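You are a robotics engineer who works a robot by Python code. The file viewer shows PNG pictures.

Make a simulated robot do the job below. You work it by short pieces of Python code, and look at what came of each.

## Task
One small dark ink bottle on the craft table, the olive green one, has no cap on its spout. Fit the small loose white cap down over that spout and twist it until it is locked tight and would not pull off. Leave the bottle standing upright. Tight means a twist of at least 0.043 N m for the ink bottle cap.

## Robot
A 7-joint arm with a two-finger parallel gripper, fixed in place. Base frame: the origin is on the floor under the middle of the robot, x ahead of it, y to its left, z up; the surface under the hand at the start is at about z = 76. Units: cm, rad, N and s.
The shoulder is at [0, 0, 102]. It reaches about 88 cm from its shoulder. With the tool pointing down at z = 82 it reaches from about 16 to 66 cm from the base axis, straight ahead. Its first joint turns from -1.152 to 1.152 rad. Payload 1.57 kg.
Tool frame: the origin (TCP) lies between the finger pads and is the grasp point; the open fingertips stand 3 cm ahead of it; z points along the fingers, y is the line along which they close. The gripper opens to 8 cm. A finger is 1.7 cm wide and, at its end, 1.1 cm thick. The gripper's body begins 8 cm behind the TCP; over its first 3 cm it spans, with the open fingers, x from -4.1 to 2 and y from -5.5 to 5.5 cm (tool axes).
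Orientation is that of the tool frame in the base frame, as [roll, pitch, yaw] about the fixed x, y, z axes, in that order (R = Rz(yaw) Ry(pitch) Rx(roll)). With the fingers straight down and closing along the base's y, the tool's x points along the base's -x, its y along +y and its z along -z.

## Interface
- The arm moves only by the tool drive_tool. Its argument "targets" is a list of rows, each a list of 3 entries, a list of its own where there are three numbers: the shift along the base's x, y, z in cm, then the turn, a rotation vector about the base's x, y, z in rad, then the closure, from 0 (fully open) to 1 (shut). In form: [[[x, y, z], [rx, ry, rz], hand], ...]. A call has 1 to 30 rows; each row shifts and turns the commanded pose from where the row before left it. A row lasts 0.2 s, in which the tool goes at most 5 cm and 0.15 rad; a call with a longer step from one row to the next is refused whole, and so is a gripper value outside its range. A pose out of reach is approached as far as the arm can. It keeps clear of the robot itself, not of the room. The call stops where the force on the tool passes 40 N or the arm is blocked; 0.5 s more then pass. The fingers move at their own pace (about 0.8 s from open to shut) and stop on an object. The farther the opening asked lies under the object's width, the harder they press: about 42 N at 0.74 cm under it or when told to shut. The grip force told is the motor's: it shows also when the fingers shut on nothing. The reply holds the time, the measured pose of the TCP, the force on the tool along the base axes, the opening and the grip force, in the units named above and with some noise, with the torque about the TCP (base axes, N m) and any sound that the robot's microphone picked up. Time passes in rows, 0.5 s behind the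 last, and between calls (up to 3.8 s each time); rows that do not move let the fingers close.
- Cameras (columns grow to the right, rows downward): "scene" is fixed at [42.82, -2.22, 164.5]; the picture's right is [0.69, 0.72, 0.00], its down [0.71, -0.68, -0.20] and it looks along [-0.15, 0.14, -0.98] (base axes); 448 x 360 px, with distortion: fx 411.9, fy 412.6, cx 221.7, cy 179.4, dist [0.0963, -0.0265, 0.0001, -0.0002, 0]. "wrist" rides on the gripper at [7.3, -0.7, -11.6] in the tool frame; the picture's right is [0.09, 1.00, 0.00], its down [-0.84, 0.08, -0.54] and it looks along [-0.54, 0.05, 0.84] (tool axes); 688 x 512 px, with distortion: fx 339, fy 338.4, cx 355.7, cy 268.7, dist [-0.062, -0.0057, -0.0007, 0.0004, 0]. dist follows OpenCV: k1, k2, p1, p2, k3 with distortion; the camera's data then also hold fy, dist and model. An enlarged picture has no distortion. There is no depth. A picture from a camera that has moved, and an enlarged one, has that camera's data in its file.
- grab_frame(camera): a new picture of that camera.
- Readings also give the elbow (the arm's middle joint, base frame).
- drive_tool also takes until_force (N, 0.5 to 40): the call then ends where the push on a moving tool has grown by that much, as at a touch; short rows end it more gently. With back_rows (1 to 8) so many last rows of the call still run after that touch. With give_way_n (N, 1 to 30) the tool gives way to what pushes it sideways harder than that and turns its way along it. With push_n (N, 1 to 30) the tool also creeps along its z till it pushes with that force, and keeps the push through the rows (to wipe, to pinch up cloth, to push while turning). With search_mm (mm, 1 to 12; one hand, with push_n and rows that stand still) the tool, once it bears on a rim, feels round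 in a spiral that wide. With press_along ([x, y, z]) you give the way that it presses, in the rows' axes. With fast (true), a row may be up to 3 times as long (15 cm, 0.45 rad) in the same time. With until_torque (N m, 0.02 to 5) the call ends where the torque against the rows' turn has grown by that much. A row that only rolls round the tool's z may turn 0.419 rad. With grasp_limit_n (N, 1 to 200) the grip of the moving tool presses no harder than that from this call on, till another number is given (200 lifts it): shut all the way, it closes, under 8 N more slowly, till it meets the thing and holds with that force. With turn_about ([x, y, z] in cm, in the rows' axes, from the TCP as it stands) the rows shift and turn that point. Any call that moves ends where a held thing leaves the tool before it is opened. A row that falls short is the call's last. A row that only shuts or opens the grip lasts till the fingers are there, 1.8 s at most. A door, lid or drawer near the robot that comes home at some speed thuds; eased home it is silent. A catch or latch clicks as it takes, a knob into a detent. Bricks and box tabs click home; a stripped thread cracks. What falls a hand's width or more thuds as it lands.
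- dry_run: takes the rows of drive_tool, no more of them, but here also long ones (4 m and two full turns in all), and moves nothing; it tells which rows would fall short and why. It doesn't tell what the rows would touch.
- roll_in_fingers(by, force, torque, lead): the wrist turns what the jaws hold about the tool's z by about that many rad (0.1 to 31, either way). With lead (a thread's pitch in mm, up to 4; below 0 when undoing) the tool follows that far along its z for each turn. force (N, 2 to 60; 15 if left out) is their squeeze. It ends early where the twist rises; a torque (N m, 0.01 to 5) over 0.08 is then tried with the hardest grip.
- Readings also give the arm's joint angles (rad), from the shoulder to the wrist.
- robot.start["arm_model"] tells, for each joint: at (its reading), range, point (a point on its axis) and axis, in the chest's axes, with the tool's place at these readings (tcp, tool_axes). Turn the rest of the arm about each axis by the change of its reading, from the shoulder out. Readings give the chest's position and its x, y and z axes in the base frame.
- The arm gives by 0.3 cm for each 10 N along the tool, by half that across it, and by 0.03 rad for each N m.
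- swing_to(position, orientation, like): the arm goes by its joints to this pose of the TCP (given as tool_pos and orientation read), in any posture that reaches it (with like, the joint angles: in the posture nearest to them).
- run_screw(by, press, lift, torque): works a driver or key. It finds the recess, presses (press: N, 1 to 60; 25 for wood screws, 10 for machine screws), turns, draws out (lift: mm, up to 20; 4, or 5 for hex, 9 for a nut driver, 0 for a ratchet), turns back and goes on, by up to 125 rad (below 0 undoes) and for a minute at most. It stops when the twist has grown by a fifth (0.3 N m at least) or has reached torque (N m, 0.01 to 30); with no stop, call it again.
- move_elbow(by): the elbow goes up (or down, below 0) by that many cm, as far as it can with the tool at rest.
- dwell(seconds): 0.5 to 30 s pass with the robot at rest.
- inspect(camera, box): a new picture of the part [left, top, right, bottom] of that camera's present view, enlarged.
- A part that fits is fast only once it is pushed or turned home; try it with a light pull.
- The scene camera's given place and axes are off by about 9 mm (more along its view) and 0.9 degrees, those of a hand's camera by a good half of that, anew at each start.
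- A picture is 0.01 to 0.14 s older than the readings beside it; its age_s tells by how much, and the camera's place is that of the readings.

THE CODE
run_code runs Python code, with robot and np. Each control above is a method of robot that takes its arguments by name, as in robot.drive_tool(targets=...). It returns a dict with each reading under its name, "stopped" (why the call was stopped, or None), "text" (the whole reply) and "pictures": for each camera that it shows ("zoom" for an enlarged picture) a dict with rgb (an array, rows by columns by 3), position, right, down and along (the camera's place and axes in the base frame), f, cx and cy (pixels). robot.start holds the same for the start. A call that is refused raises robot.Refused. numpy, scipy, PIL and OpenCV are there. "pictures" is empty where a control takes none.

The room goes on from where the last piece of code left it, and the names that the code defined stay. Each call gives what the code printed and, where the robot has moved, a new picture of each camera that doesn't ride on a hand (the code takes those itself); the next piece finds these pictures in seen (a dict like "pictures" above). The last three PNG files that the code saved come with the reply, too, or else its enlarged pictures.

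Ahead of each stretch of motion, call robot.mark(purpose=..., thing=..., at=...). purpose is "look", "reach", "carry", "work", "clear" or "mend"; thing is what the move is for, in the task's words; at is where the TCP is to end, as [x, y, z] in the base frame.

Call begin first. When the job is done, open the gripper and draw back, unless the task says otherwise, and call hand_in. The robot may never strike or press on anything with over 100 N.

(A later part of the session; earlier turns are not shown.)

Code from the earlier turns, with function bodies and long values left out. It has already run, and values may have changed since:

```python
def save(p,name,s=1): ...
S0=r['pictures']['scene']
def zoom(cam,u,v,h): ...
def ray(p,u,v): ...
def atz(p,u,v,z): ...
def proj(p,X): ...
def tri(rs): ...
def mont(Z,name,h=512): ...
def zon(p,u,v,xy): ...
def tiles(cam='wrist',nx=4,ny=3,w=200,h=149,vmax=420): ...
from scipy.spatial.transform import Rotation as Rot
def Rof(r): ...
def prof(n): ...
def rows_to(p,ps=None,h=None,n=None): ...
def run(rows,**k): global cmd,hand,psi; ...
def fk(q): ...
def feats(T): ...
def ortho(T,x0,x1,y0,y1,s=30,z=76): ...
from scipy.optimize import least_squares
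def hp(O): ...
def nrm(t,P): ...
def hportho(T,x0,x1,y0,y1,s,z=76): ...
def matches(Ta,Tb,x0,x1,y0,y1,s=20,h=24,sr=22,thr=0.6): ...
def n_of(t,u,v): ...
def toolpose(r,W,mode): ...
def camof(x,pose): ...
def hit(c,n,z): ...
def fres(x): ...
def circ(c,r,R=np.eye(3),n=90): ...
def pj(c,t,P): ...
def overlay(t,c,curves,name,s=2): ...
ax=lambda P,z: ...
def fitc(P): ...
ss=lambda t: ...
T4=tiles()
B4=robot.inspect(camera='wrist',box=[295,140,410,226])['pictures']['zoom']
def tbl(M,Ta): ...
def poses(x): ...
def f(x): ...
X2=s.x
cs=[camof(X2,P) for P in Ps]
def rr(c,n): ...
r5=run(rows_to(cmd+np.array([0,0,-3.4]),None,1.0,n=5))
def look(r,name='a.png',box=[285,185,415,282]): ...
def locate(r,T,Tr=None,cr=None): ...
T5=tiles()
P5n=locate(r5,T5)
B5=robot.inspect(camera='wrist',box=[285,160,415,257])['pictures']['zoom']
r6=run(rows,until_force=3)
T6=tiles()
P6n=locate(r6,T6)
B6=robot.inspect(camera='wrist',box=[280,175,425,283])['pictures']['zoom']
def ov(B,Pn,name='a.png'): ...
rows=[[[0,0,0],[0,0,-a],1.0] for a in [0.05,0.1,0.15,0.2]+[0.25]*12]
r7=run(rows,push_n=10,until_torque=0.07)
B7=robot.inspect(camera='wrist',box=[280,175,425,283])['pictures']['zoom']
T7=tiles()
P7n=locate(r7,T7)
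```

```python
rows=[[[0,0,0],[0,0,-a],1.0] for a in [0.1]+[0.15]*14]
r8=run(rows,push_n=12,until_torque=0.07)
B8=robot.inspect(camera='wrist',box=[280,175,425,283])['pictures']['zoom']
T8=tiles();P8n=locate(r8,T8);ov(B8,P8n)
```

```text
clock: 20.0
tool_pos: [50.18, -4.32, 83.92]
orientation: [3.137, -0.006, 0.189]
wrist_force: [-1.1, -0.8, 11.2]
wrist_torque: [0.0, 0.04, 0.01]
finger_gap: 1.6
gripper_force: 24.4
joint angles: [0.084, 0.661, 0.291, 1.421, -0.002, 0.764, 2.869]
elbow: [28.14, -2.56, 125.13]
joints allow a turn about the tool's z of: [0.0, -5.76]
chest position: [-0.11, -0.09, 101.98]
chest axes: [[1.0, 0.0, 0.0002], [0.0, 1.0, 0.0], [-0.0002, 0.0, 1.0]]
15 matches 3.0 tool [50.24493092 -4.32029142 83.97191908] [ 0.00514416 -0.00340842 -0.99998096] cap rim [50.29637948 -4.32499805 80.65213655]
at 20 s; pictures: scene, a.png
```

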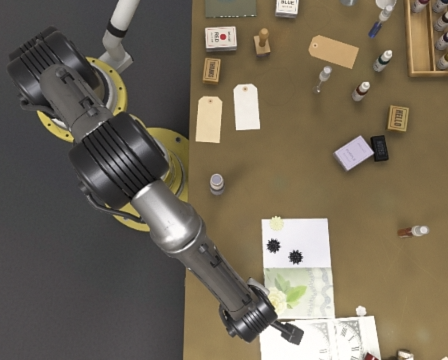

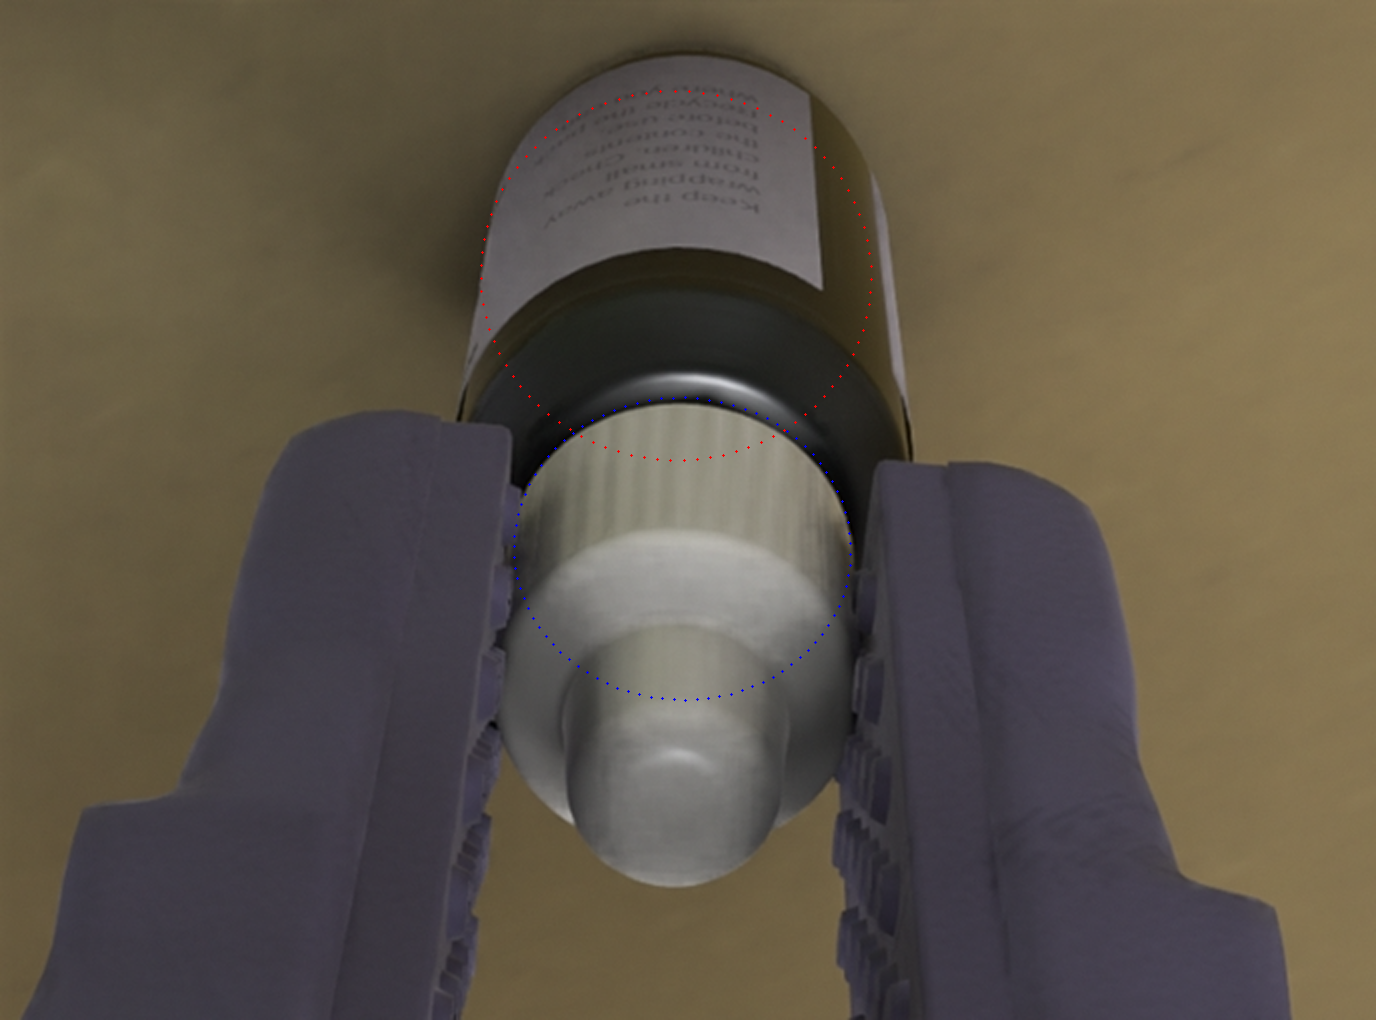

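```python
def oncyl(c,n,xy,r):
    o,d=rr(c,n);q=o[:2]-xy;a=d[:2]@d[:2];b=2*q@d[:2];cc=q@q-r*r
    t=(-b-np.sqrt(b*b-4*a*cc))/(2*a);P=o+t*d;return P[2]-X2[6],np.arctan2(*(P[:2]-xy)[::-1])
xy=np.array([49.99,-4.326])
print('label',oncyl(cs[3],n_of(B4,699/2,231/2),xy,1.225),oncyl(cs[3],n_of(B4,693/2,395/2),xy,1.225),'neck base',oncyl(cs[3],n_of(B4,695/2,587/2),xy,0.6))
c8=camof(X2,P8n)
B=np.array([hit(c8,n_of(B8,u/2,v/2),X2[6]+0.2) for u,v in [(503,175),(545,110),(610,66),(690,51),(770,68),(835,118),(872,175)]]);b8=fitc(B);print('base',b8)
print('label now',oncyl(c8,n_of(B8,823/2,289/2),b8[:2],1.225),'rim',oncyl(c8,n_of(B8,683/2,403/2),b8[:2],0.852))
Zt=robot.inspect(camera='scene',box=[345,78,377,104])['pictures']['zoom'];save(Zt,'a.png',3);print({k:v for k,v in Zt.items() if k!='rgb'})
```

```text
label (np.float64(0.343584280929079), np.float64(-0.28833898313455963)) (np.float64(3.4605475257806546), np.float64(-0.2895914156545472)) neck base (np.float64(4.540703227306196), np.float64(-0.3174533886296836))
base [50.24412272 -4.32787387  1.21719412]
label now (np.float64(3.3726141196734005), np.float64(-0.3662517611400829)) rim (np.float64(4.547497637419255), np.float64(0.2595851187402853))
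{'position': array([ 42.82,  -2.22, 164.5 ]), 'right': array([0.6902, 0.7236, 0.    ]), 'down': array([ 0.7089, -0.6761, -0.2008]), 'along': array([-0.1453,  0.1386, -0.9796]), 'f': 5725.9, 'cx': -1685.0, 'cy': 1388.3, 'age_s': 0.06}
at 20 s; pictures: a.png
```

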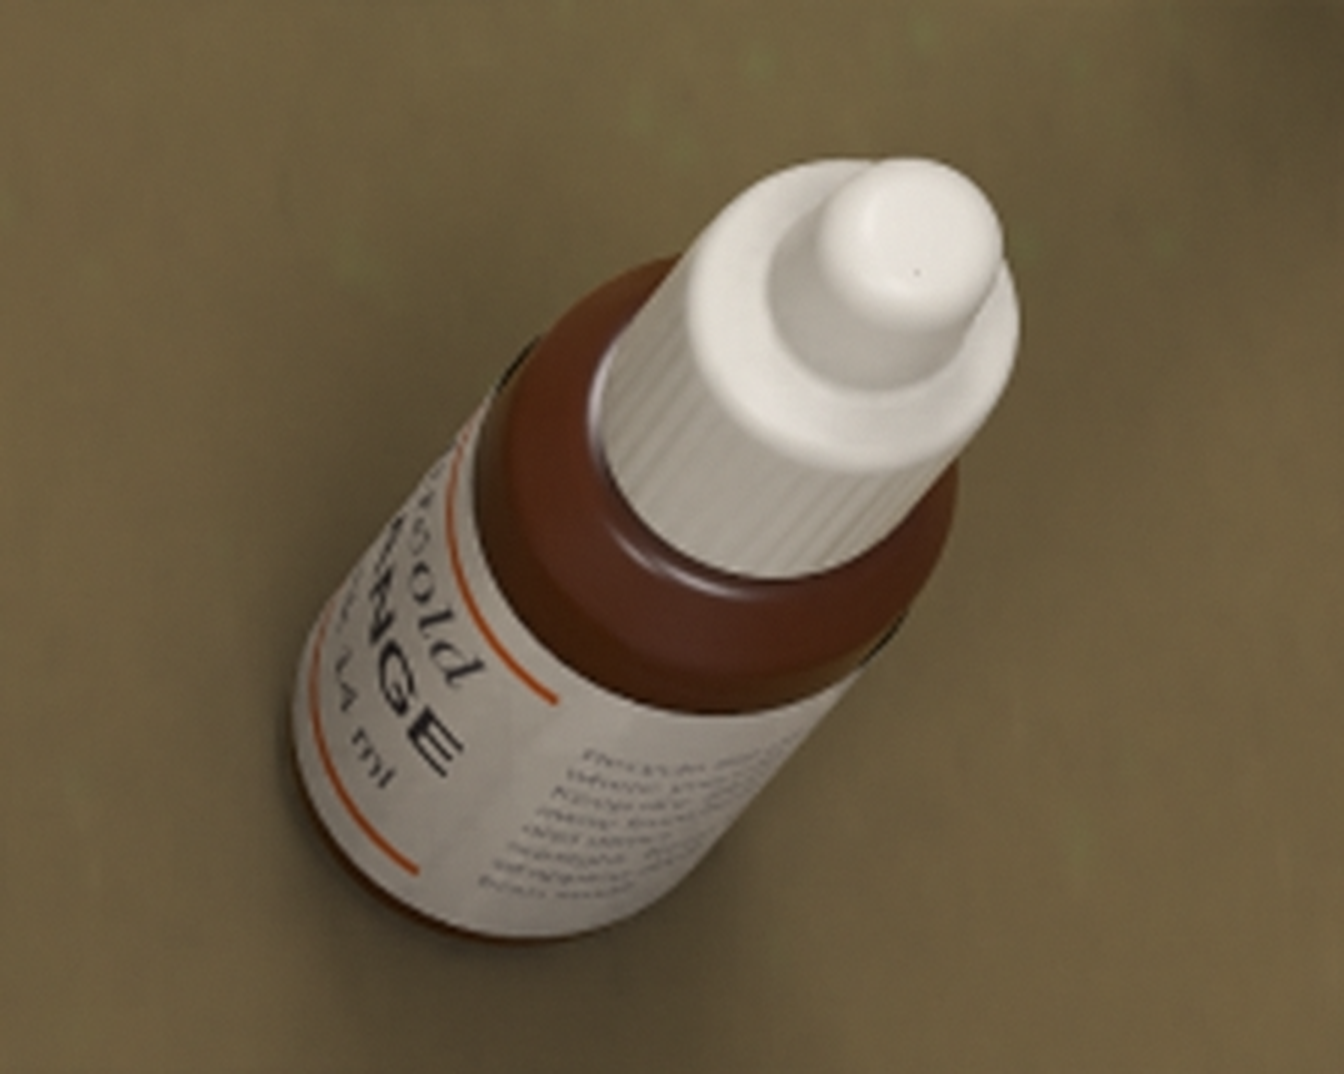

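```python
cS=(Zt['position'],np.stack([Zt['right'],Zt['down'],Zt['along']],1))
A=[[(297,715),(325,805),(390,882),(460,922),(530,937),(600,926)],[(474,490),(492,570),(548,650),(630,700),(720,716),(800,702)],[(605,420),(620,485),(665,540),(725,570),(790,578),(850,562)]]
def f(q):
    e=[]
    for pts,z,r in zip(A,[76.4,76.06+q[2],76.06+q[3]],[q[4],q[4],q[5]]):
        P=np.array([hit(cS,n_of(Zt,u/3,v/3),z) for u,v in pts]);e+=list(np.hypot(P[:,0]-q[0],P[:,1]-q[1])-r)
    return e
s=least_squares(f,[36.8,45.7,3.4,4.5,1.22,0.85]);print(s.x,np.abs(s.fun).max())
s=least_squares(lambda q:f([*q,1.225,0.852]),[36.8,45.7,3.4,4.5]);print(s.x,np.abs(s.fun).max())
```

```text
[36.90458657 45.52740358  3.33670564  4.27707292  1.22584644  0.85048586] 0.020137709152107774
[36.9046472  45.52638623  3.33667707  4.28220673] 0.020321855717825743
at 20 s; pictures: none, as the robot has not moved
```

```python
robot.mark(purpose='work',thing='small loose white cap',at=[50.2,-4.33,83.9])
rows=[[[0.04,0,0.16],[0,0,0],1.0],[[0.04,0,0.14],[0,0,0],1.0],[[0,0,0],[0,0,0],0.64]]+[[[0,0,0],[0,0,a],0.64] for a in [0.2]+[0.4]*13+[0.2]]
r9=run(rows)
B9=robot.inspect(camera='wrist',box=[280,175,425,283])['pictures']['zoom']
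T9=tiles();P9n=locate(r9,T9);ov(B9,P9n)
```

```text
clock: 24.2
tool_pos: [50.0, -4.16, 83.68]
orientation: [3.138, 0.001, -0.487]
wrist_force: [-0.2, 0.1, 0.0]
wrist_torque: [-0.04, -0.04, 0.01]
finger_gap: 2.9
gripper_force: 0.1
joint angles: [0.082, 0.639, 0.346, 1.389, -0.003, 0.768, -2.735]
elbow: [27.91, -2.11, 124.44]
joints allow a turn about the tool's z of: [5.76, -0.175]
chest position: [-0.09, -0.09, 101.98]
chest axes: [[1.0, 0.0, 0.0], [0.0, 1.0, 0.0], [0.0, 0.0, 1.0]]
21 matches 4.7 tool [50.00119567 -4.24804877 83.63425283] [-0.00122199 -0.00196321 -0.99999733] cap rim [50.02808264 -4.27092116 80.31425599]
at 24 s; pictures: scene, a.png
```

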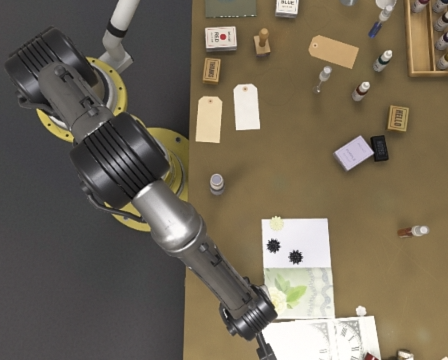

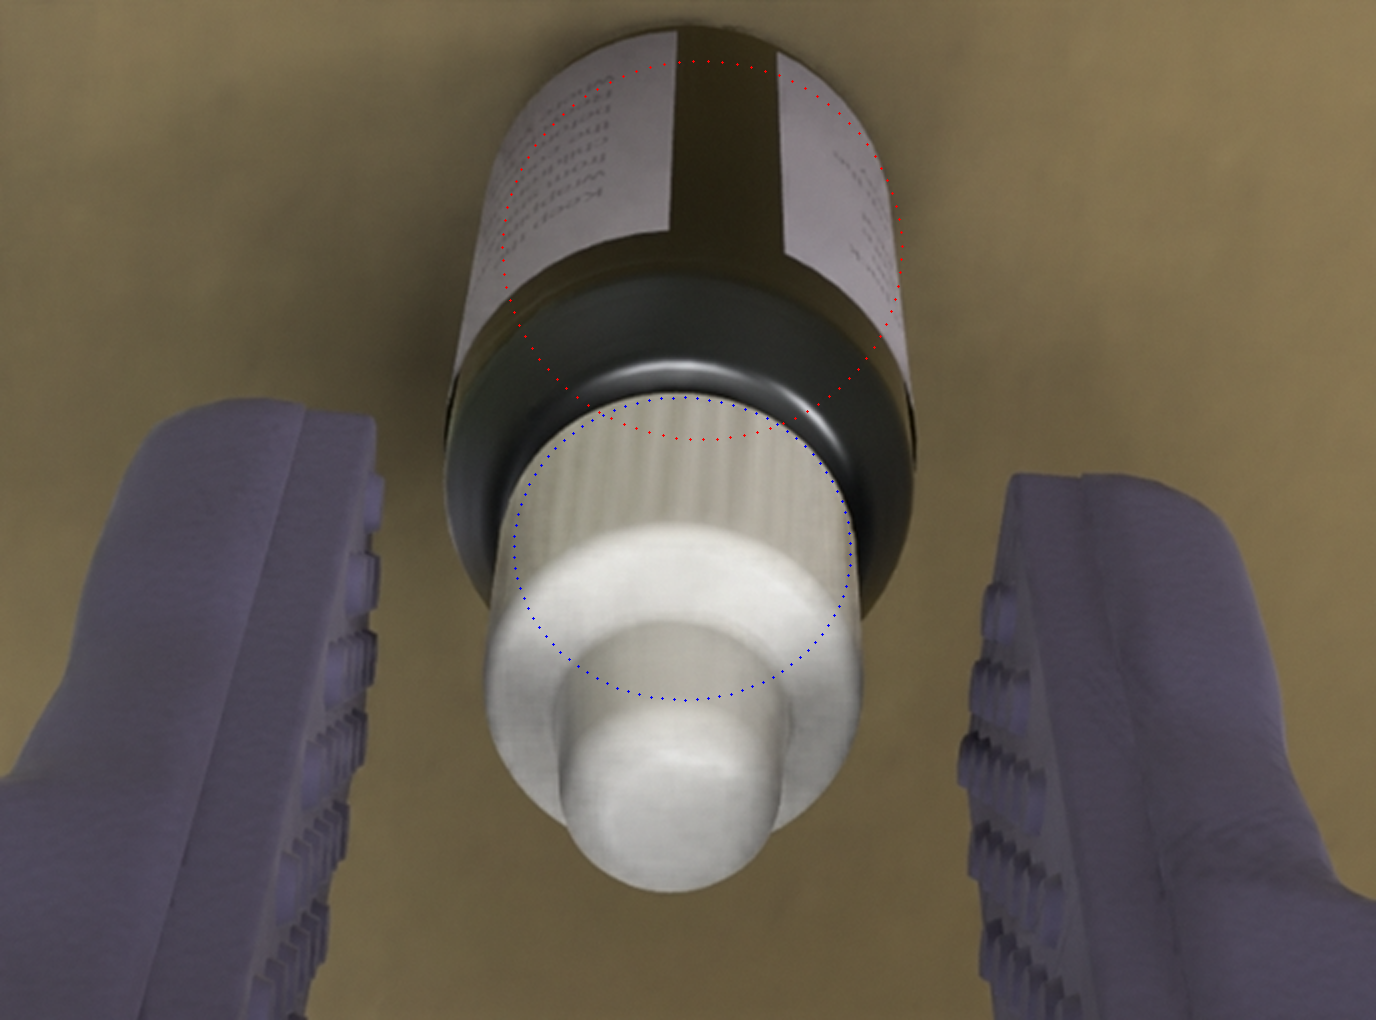

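```python
c9=camof(X2,P9n)
B=np.array([hit(c9,n_of(B9,u/2,v/2),X2[6]+0.2) for u,v in [(493,160),(535,92),(605,42),(690,25),(775,44),(845,98),(884,170)]]);b9=fitc(B);print('base',b9)
print('label now',oncyl(c9,n_of(B9,669/2,230/2),b9[:2],1.225),'rim',oncyl(c9,n_of(B9,680/2,393/2),b9[:2],0.852))
print(b9[:2]-P9n[0][:2])
```

```text
base [50.19382572 -4.32157935  1.24086941]
label now (np.float64(3.4281351753850515), np.float64(-0.3502787737489434)) rim (np.float64(4.588487822294638), np.float64(-0.4123669525492345))
[ 0.19263005 -0.07353059]
at 24 s; pictures: none, as the robot has not moved
```

```python
r10=run([[[0.1,-0.04,0.17],[0,0,0],0.64],[[0.07,-0.03,0.13],[0,0,0],0.64],[[0,0,0],[0,0,0],1.0]],grasp_limit_n=34)
B10=robot.inspect(camera='wrist',box=[280,175,425,283])['pictures']['zoom'];P10n=locate(r10,tiles());ov(B10,P10n,'b.png')
if 1.45<r10['finger_gap']<1.75:
    rows=[[[0,0,0],[0,0,-a],1.0] for a in [0.03,0.06,0.1,0.15]+[0.2]*8+[0.15]*14]
    r11=run(rows,push_n=14,until_torque=0.065)
    B11=robot.inspect(camera='wrist',box=[280,175,425,283])['pictures']['zoom']
    T11=tiles();P11n=locate(r11,T11);ov(B11,P11n)
```

```text
clock: 25.4
tool_pos: [50.25, -4.2, 83.9]
orientation: [3.139, -0.002, -0.49]
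wrist_force: [-0.1, -1.4, -0.1]
wrist_torque: [-0.02, 0.0, 0.02]
finger_gap: 1.59
gripper_force: 33.1
joint angles: [0.086, 0.641, 0.34, 1.381, -0.003, 0.78, -2.735]
elbow: [27.69, -2.56, 124.86]
joints allow a turn about the tool's z of: [5.76, -0.175]
chest position: [-0.09, -0.09, 101.98]
chest axes: [[1.0, 0.0, 0.0], [0.0, 1.0, 0.0], [0.0, 0.0, 1.0]]
23 matches 9.5 tool [50.24119811 -4.35398705 83.96550444] [ 1.74562785e-04 -1.45834435e-03 -9.99998926e-01] cap rim [50.27267201 -4.37527681 80.64553738]
clock: 31.2
tool_pos: [50.52, -4.31, 83.83]
orientation: [3.134, 0.005, 1.922]
wrist_force: [-0.6, -0.5, 1.2]
wrist_torque: [-0.01, 0.02, -0.02]
finger_gap: 1.59
gripper_force: 32.2
joint angles: [0.086, 0.63, 0.37, 1.36, 0.0, 0.775, 1.134]
elbow: [27.85, -2.33, 124.32]
joints allow a turn about the tool's z of: [1.745, -4.014]
chest position: [-0.09, -0.09, 101.98]
chest axes: [[1.0, 0.0, 0.0], [0.0, 1.0, 0.0], [0.0, 0.0, 1.0]]
stopped in row 26: the torque grew by the amount asked; the commanded pose is now the measured one
11 matches 1.9 tool [50.54780556 -4.37020577 83.83089638] [ 0.00697795 -0.00147003 -0.99997458] cap rim [50.55891448 -4.34222915 80.51084833]
at 31 s; pictures: scene, b.png, a.png
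```

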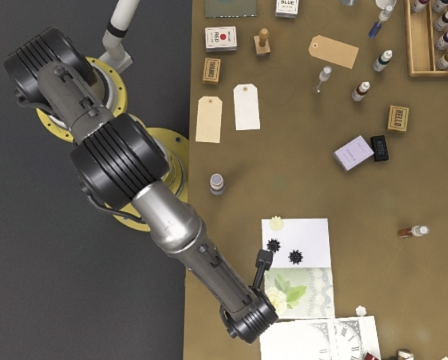

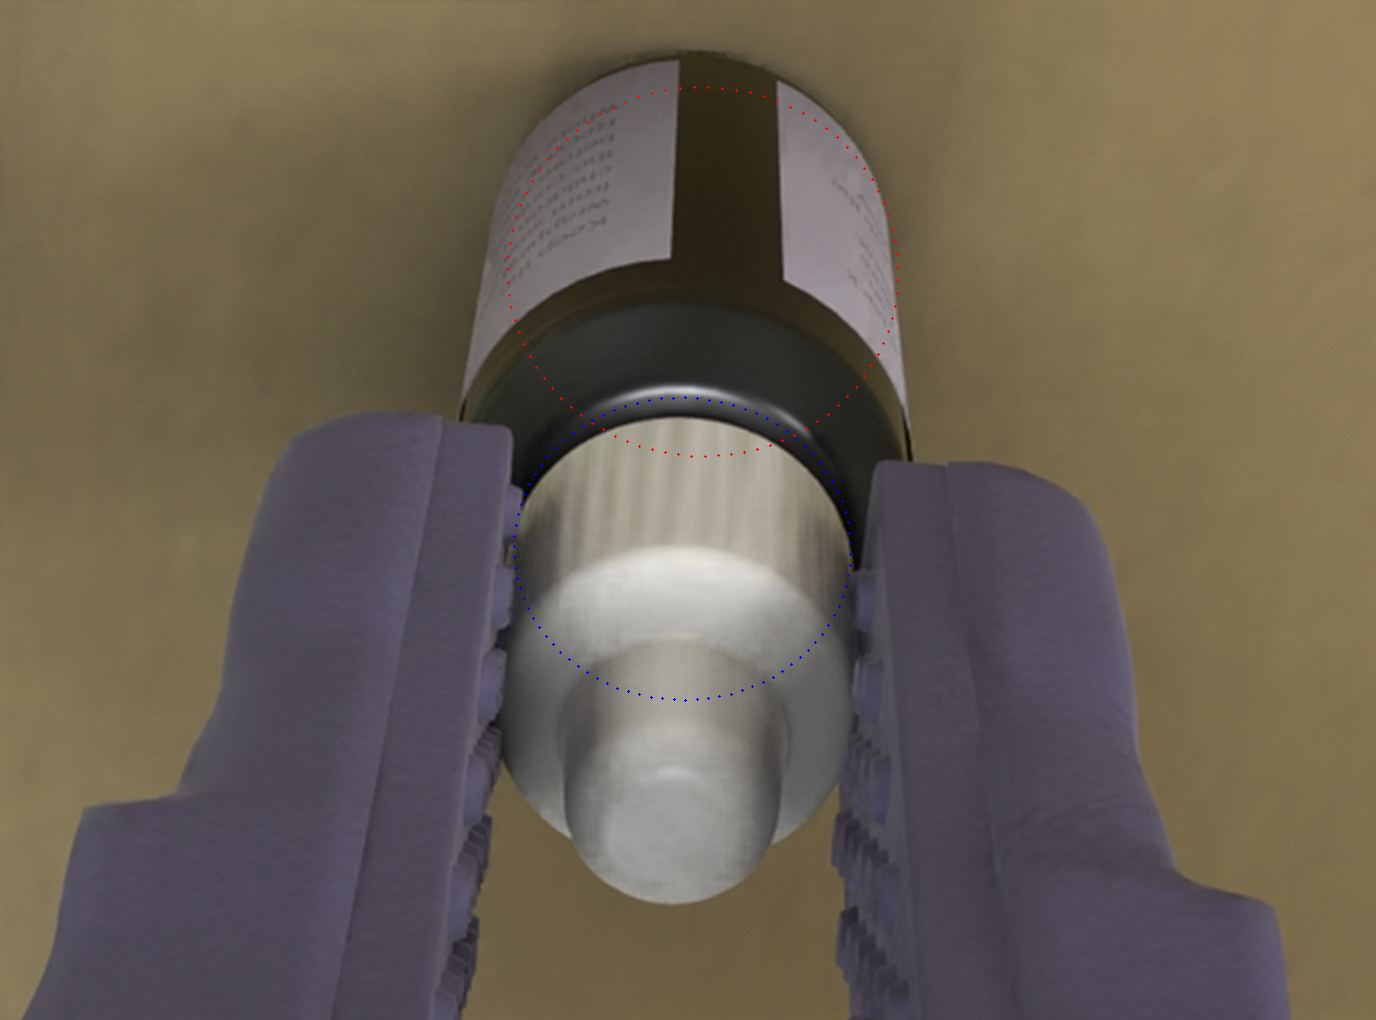

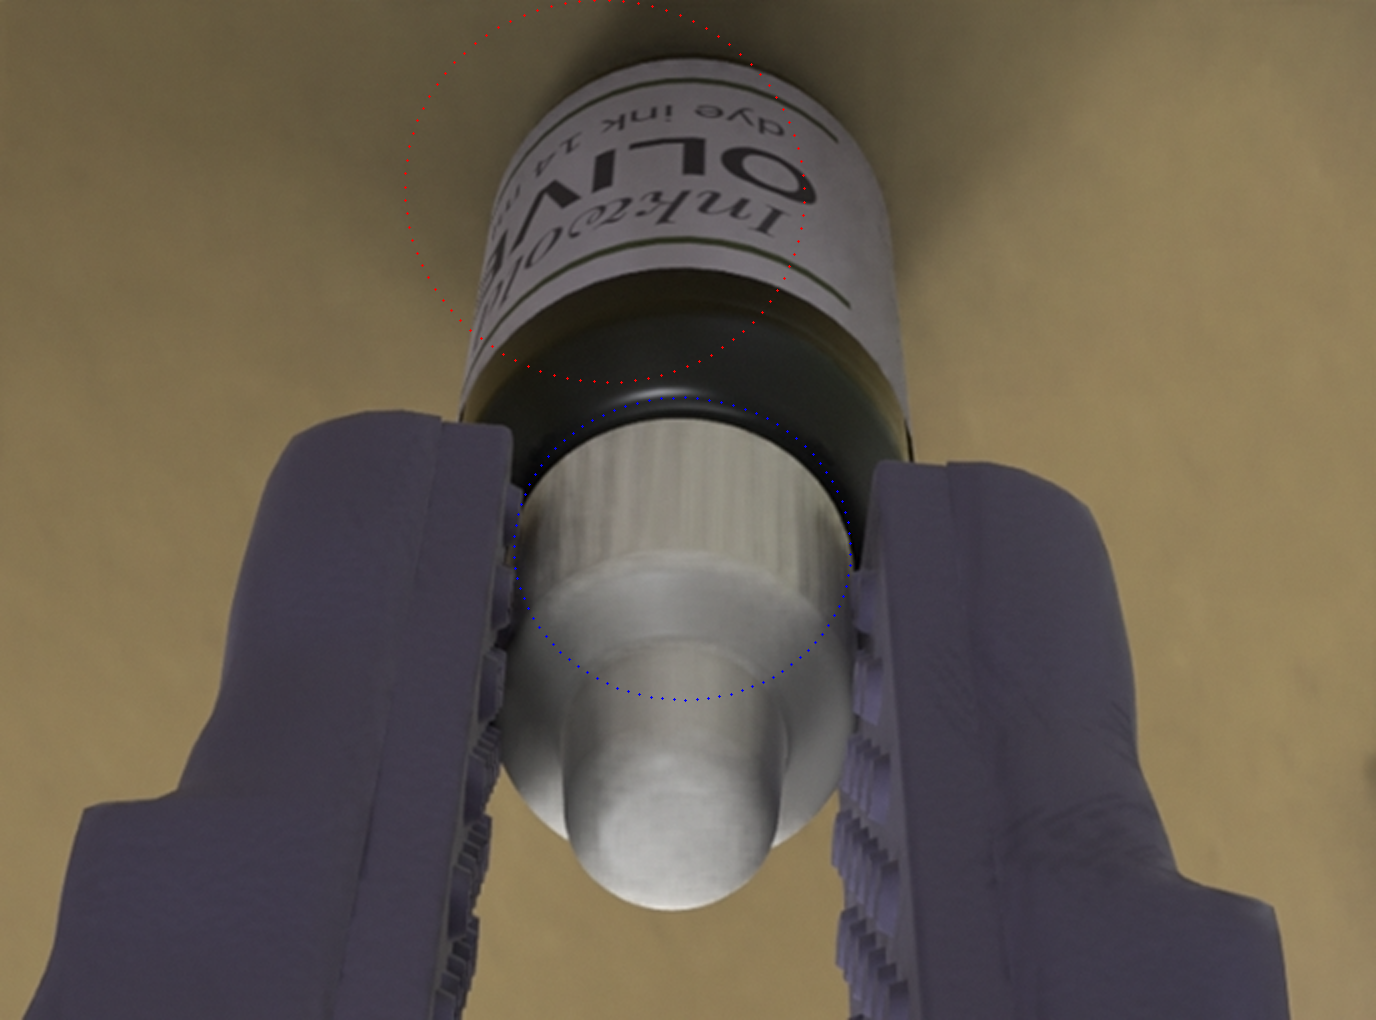

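```python
rows=[[[0,0,0],[0,0,-a],1.0] for a in [0.002,0.004,0.008,0.02]+[0.04]*9]
r12=run(rows,push_n=14,until_torque=0.075)
B12=robot.inspect(camera='wrist',box=[280,175,425,283])['pictures']['zoom']
T12=tiles();P12n=locate(r12,T12);ov(B12,P12n)
```

```text
clock: 34.6
tool_pos: [50.67, -4.41, 83.85]
orientation: [3.125, 0.01, 1.741]
wrist_force: [0.1, -0.5, 2.1]
wrist_torque: [0.0, 0.01, 0.01]
finger_gap: 1.59
gripper_force: 32.0
joint angles: [0.084, 0.628, 0.374, 1.358, -0.005, 0.763, 1.323]
elbow: [27.94, -2.3, 124.49]
joints allow a turn about the tool's z of: [1.571, -4.189]
chest position: [-0.09, -0.09, 101.98]
chest axes: [[1.0, 0.0, 0.0], [0.0, 1.0, 0.0], [0.0, 0.0, 1.0]]
stopped in row 9: the torque grew by the amount asked; the commanded pose is now the measured one
7 matches 1.1 tool [50.75569501 -4.38935058 83.8077683 ] [ 0.0180094  -0.00484946 -0.99982606] cap rim [50.80965361 -4.37094128 80.48807333]
at 35 s; pictures: scene, a.png
```

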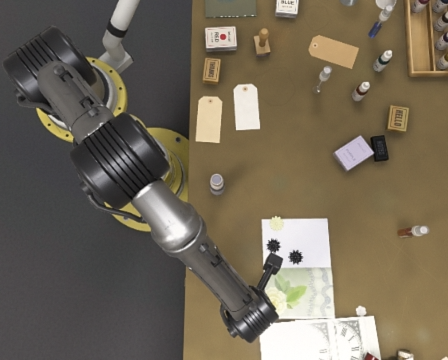

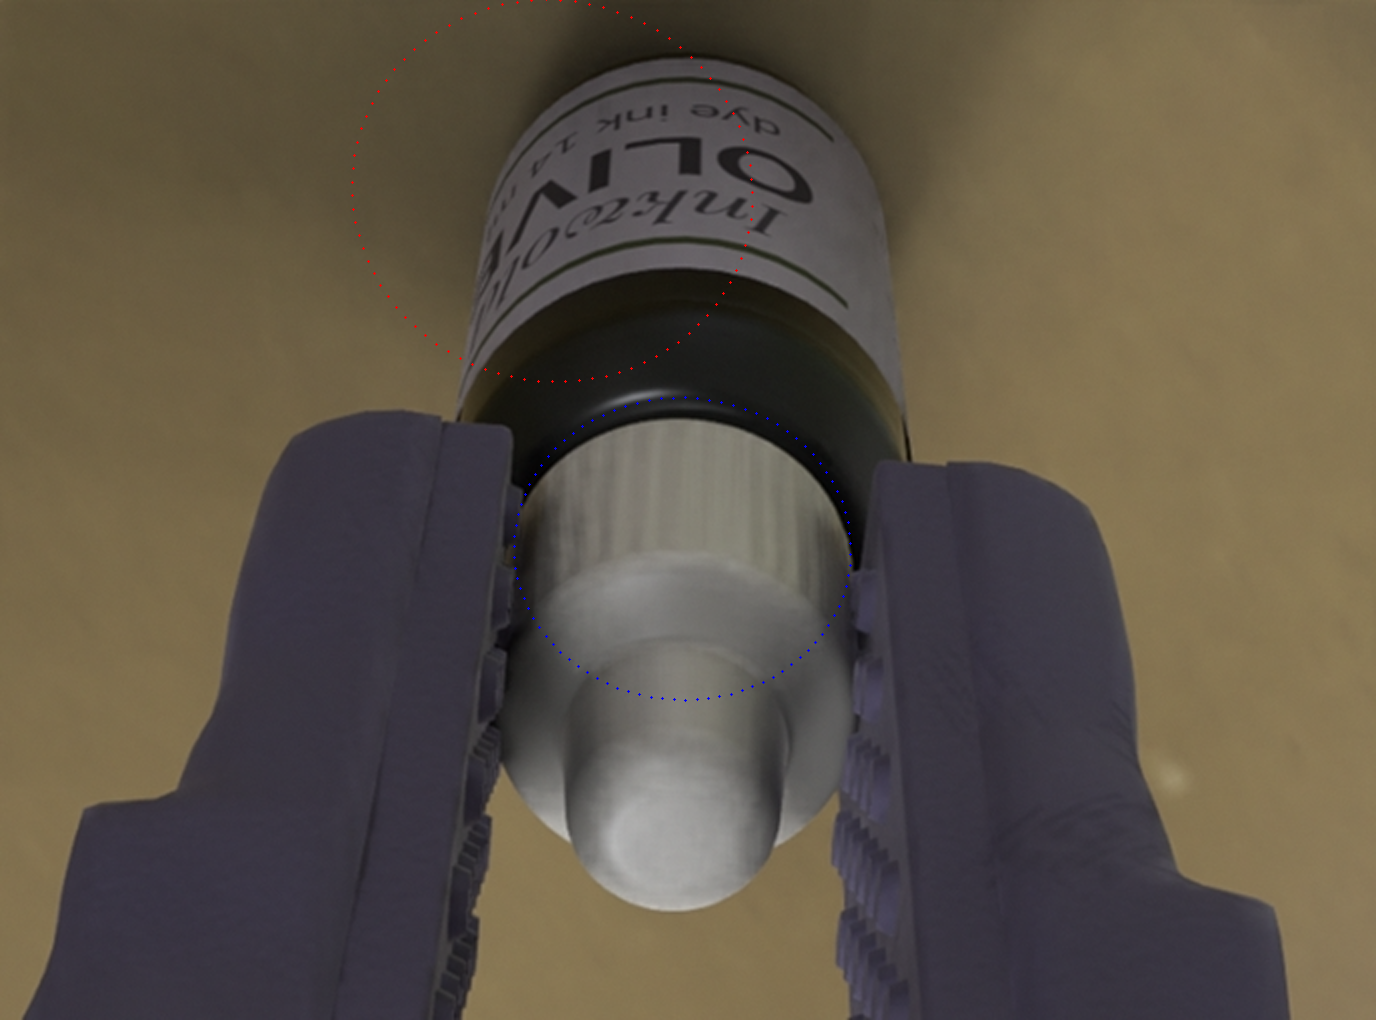

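```python
robot.mark(purpose='work',thing='small loose white cap',at=[50.7,-4.4,84.5])
r13=run([[[0,0,0.22],[0.002,0.0053,0],1.0]]*3)
B13=robot.inspect(camera='wrist',box=[280,175,425,283])['pictures']['zoom']
mont([B12,B13],'a.png',510)
```

```text
clock: 35.7
tool_pos: [50.79, -4.3, 84.36]
orientation: [3.14, 0.0, 1.742]
wrist_force: [-0.3, 0.3, -1.2]
wrist_torque: [-0.02, -0.01, 0.0]
finger_gap: 1.59
gripper_force: 32.7
joint angles: [0.086, 0.632, 0.361, 1.346, 0.002, 0.799, 1.314]
elbow: [28.11, -2.48, 124.27]
joints allow a turn about the tool's z of: [1.571, -4.189]
chest position: [-0.09, -0.09, 101.98]
chest axes: [[1.0, 0.0, 0.0], [0.0, 1.0, 0.0], [0.0, 0.0, 1.0]]
at 36 s; pictures: scene, a.png
```

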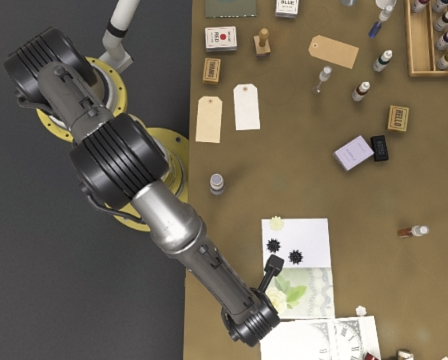

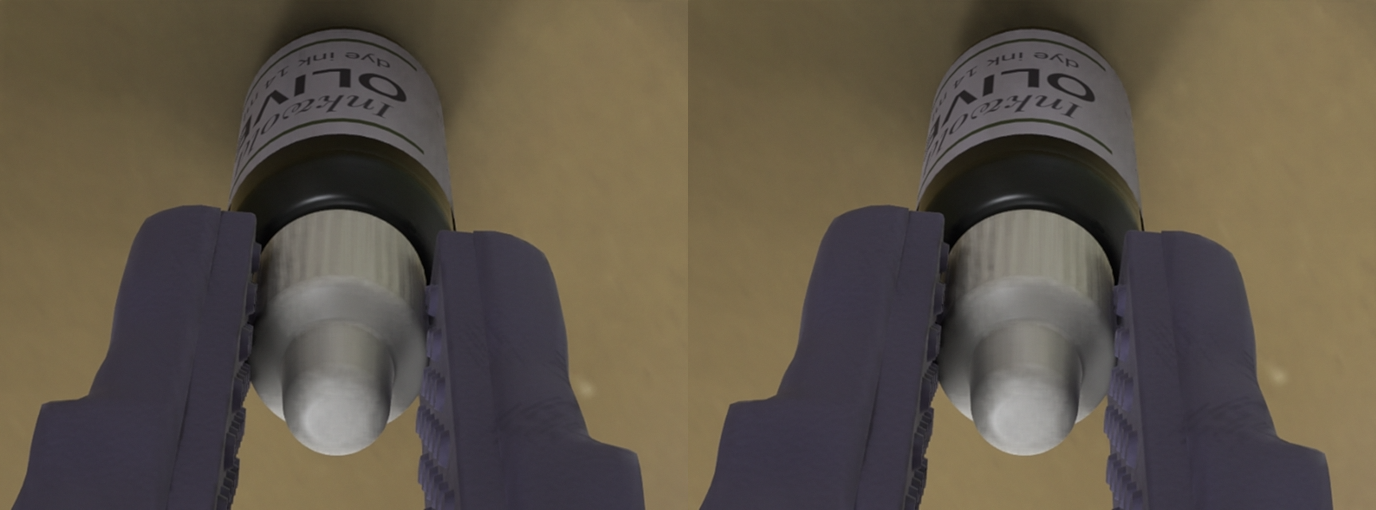

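```python
robot.mark(purpose='carry',thing='olive green ink bottle',at=[50.75,-4.35,83.85])
r14=run([[[0,0,-0.1],[0,0,0],1.0]]*9,until_force=2.0)
if r14['tool_pos'][2]<84.05:
    robot.mark(purpose='clear',thing='olive green ink bottle',at=[50.75,-4.35,95.8])
    rows=[[[0,0,0],[0,0,0],0.55]]+[[[0,0,dz],[0,0,0],h] for dz,h in zip([0.8,1.8,2.7,3.0,2.4,1.3],[0.45,0.35,0.25,0.15,0.05,0.0])]
    r15=run(rows)
    W=robot.grab_frame(camera='wrist')['pictures']['wrist'];save(W,'w.png',1.5)
    B15=robot.inspect(camera='wrist',box=[295,100,415,190])['pictures']['zoom'];save(B15,'a.png',1.5)
    S=robot.grab_frame(camera='scene')['pictures']['scene'];mont([S0,S],'s.png',640)
```

```text
clock: 37.9
tool_pos: [50.67, -4.24, 83.82]
orientation: [3.138, 0.0, 1.742]
wrist_force: [0.2, 0.0, 0.2]
wrist_torque: [0.04, -0.01, -0.04]
finger_gap: 1.59
gripper_force: 32.4
joint angles: [0.086, 0.639, 0.367, 1.346, 0.002, 0.787, 1.316]
elbow: [28.2, -2.19, 124.12]
joints allow a turn about the tool's z of: [1.571, -4.189]
chest position: [-0.09, -0.09, 101.98]
chest axes: [[1.0, 0.0, 0.0], [0.0, 1.0, 0.0], [0.0, 0.0, 1.0]]
stopped in row 9: the force on the tool changed by as much as was asked; the commanded pose now lies on the row's line, as far along as the tool got
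clock: 39.9
tool_pos: [50.75, -4.23, 95.88]
orientation: [3.136, -0.004, 1.74]
wrist_force: [0.5, -0.5, 0.6]
wrist_torque: [0.0, 0.01, -0.02]
finger_gap: 8.01
gripper_force: 0.2
joint angles: [0.087, 0.517, 0.248, 1.306, 0.007, 1.07, 1.311]
elbow: [23.82, -2.11, 129.46]
joints allow a turn about the tool's z of: [1.571, -4.189]
chest position: [-0.09, -0.09, 101.98]
chest axes: [[1.0, 0.0, 0.0], [0.0, 1.0, 0.0], [0.0, 0.0, 1.0]]
at 40 s; pictures: scene, w.png, a.png, s.png
```

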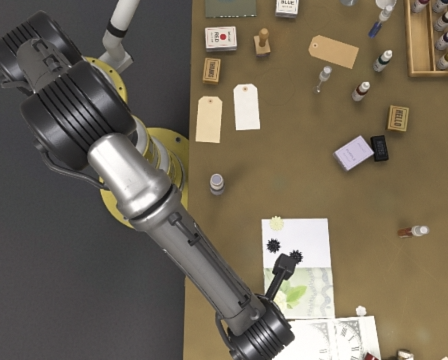

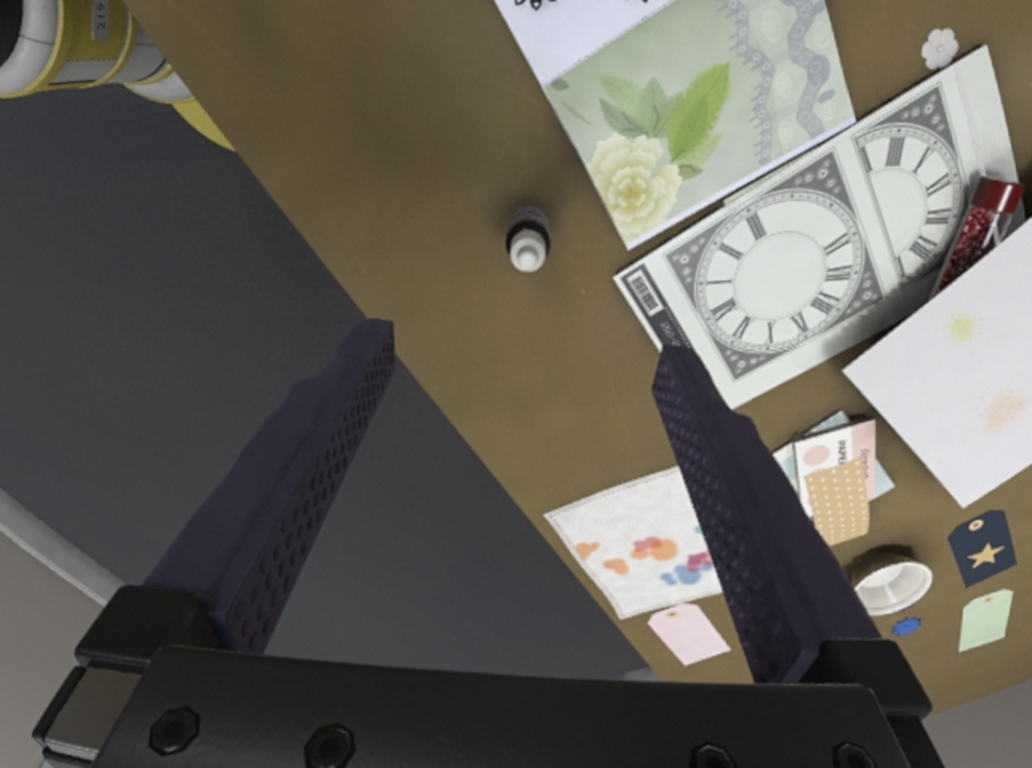

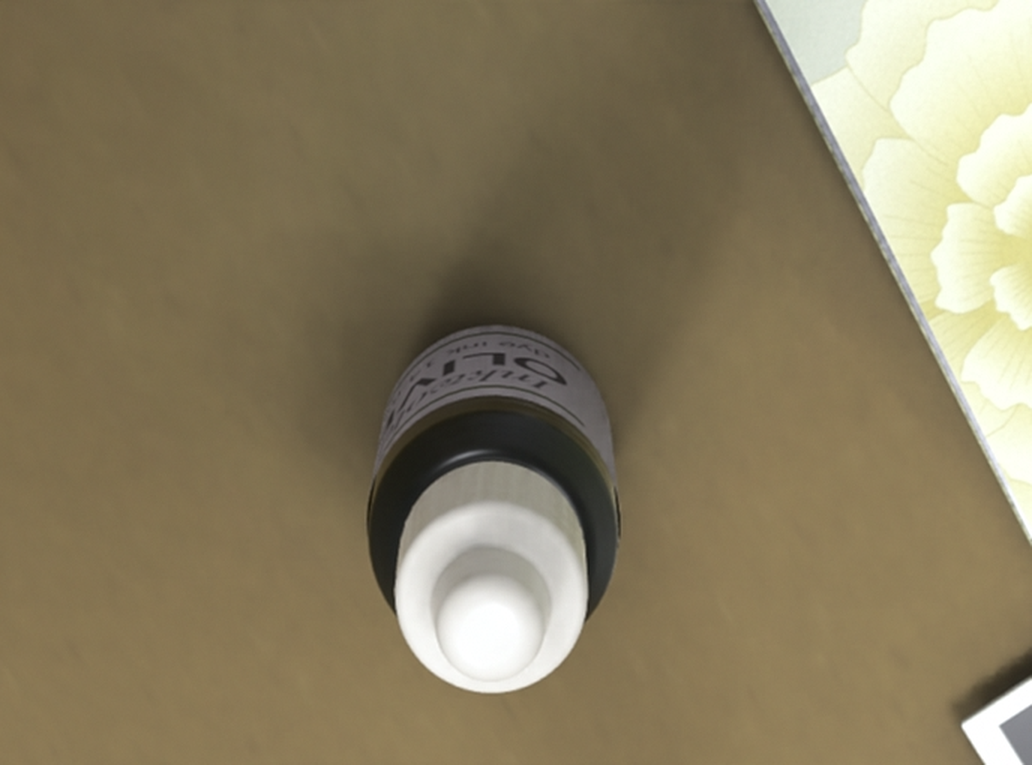

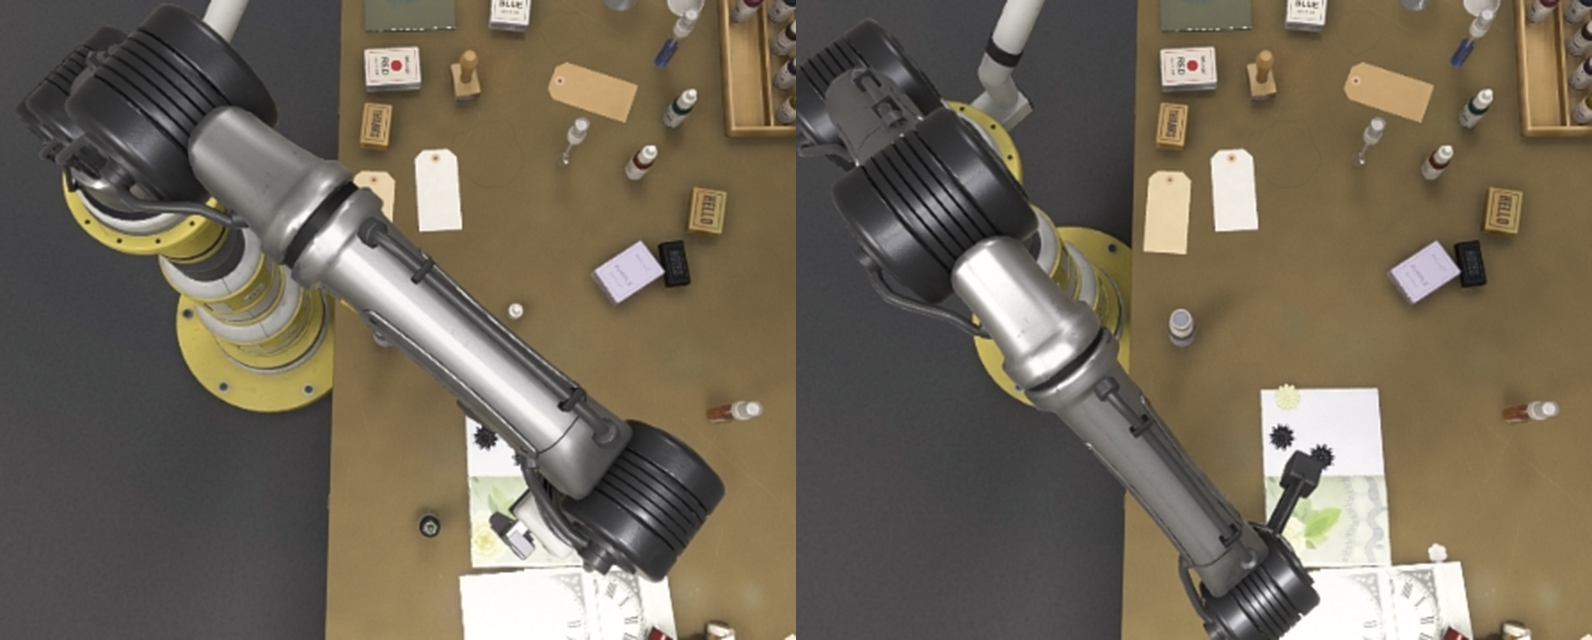

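Request:
hand_in()

```text
Handed in.
```

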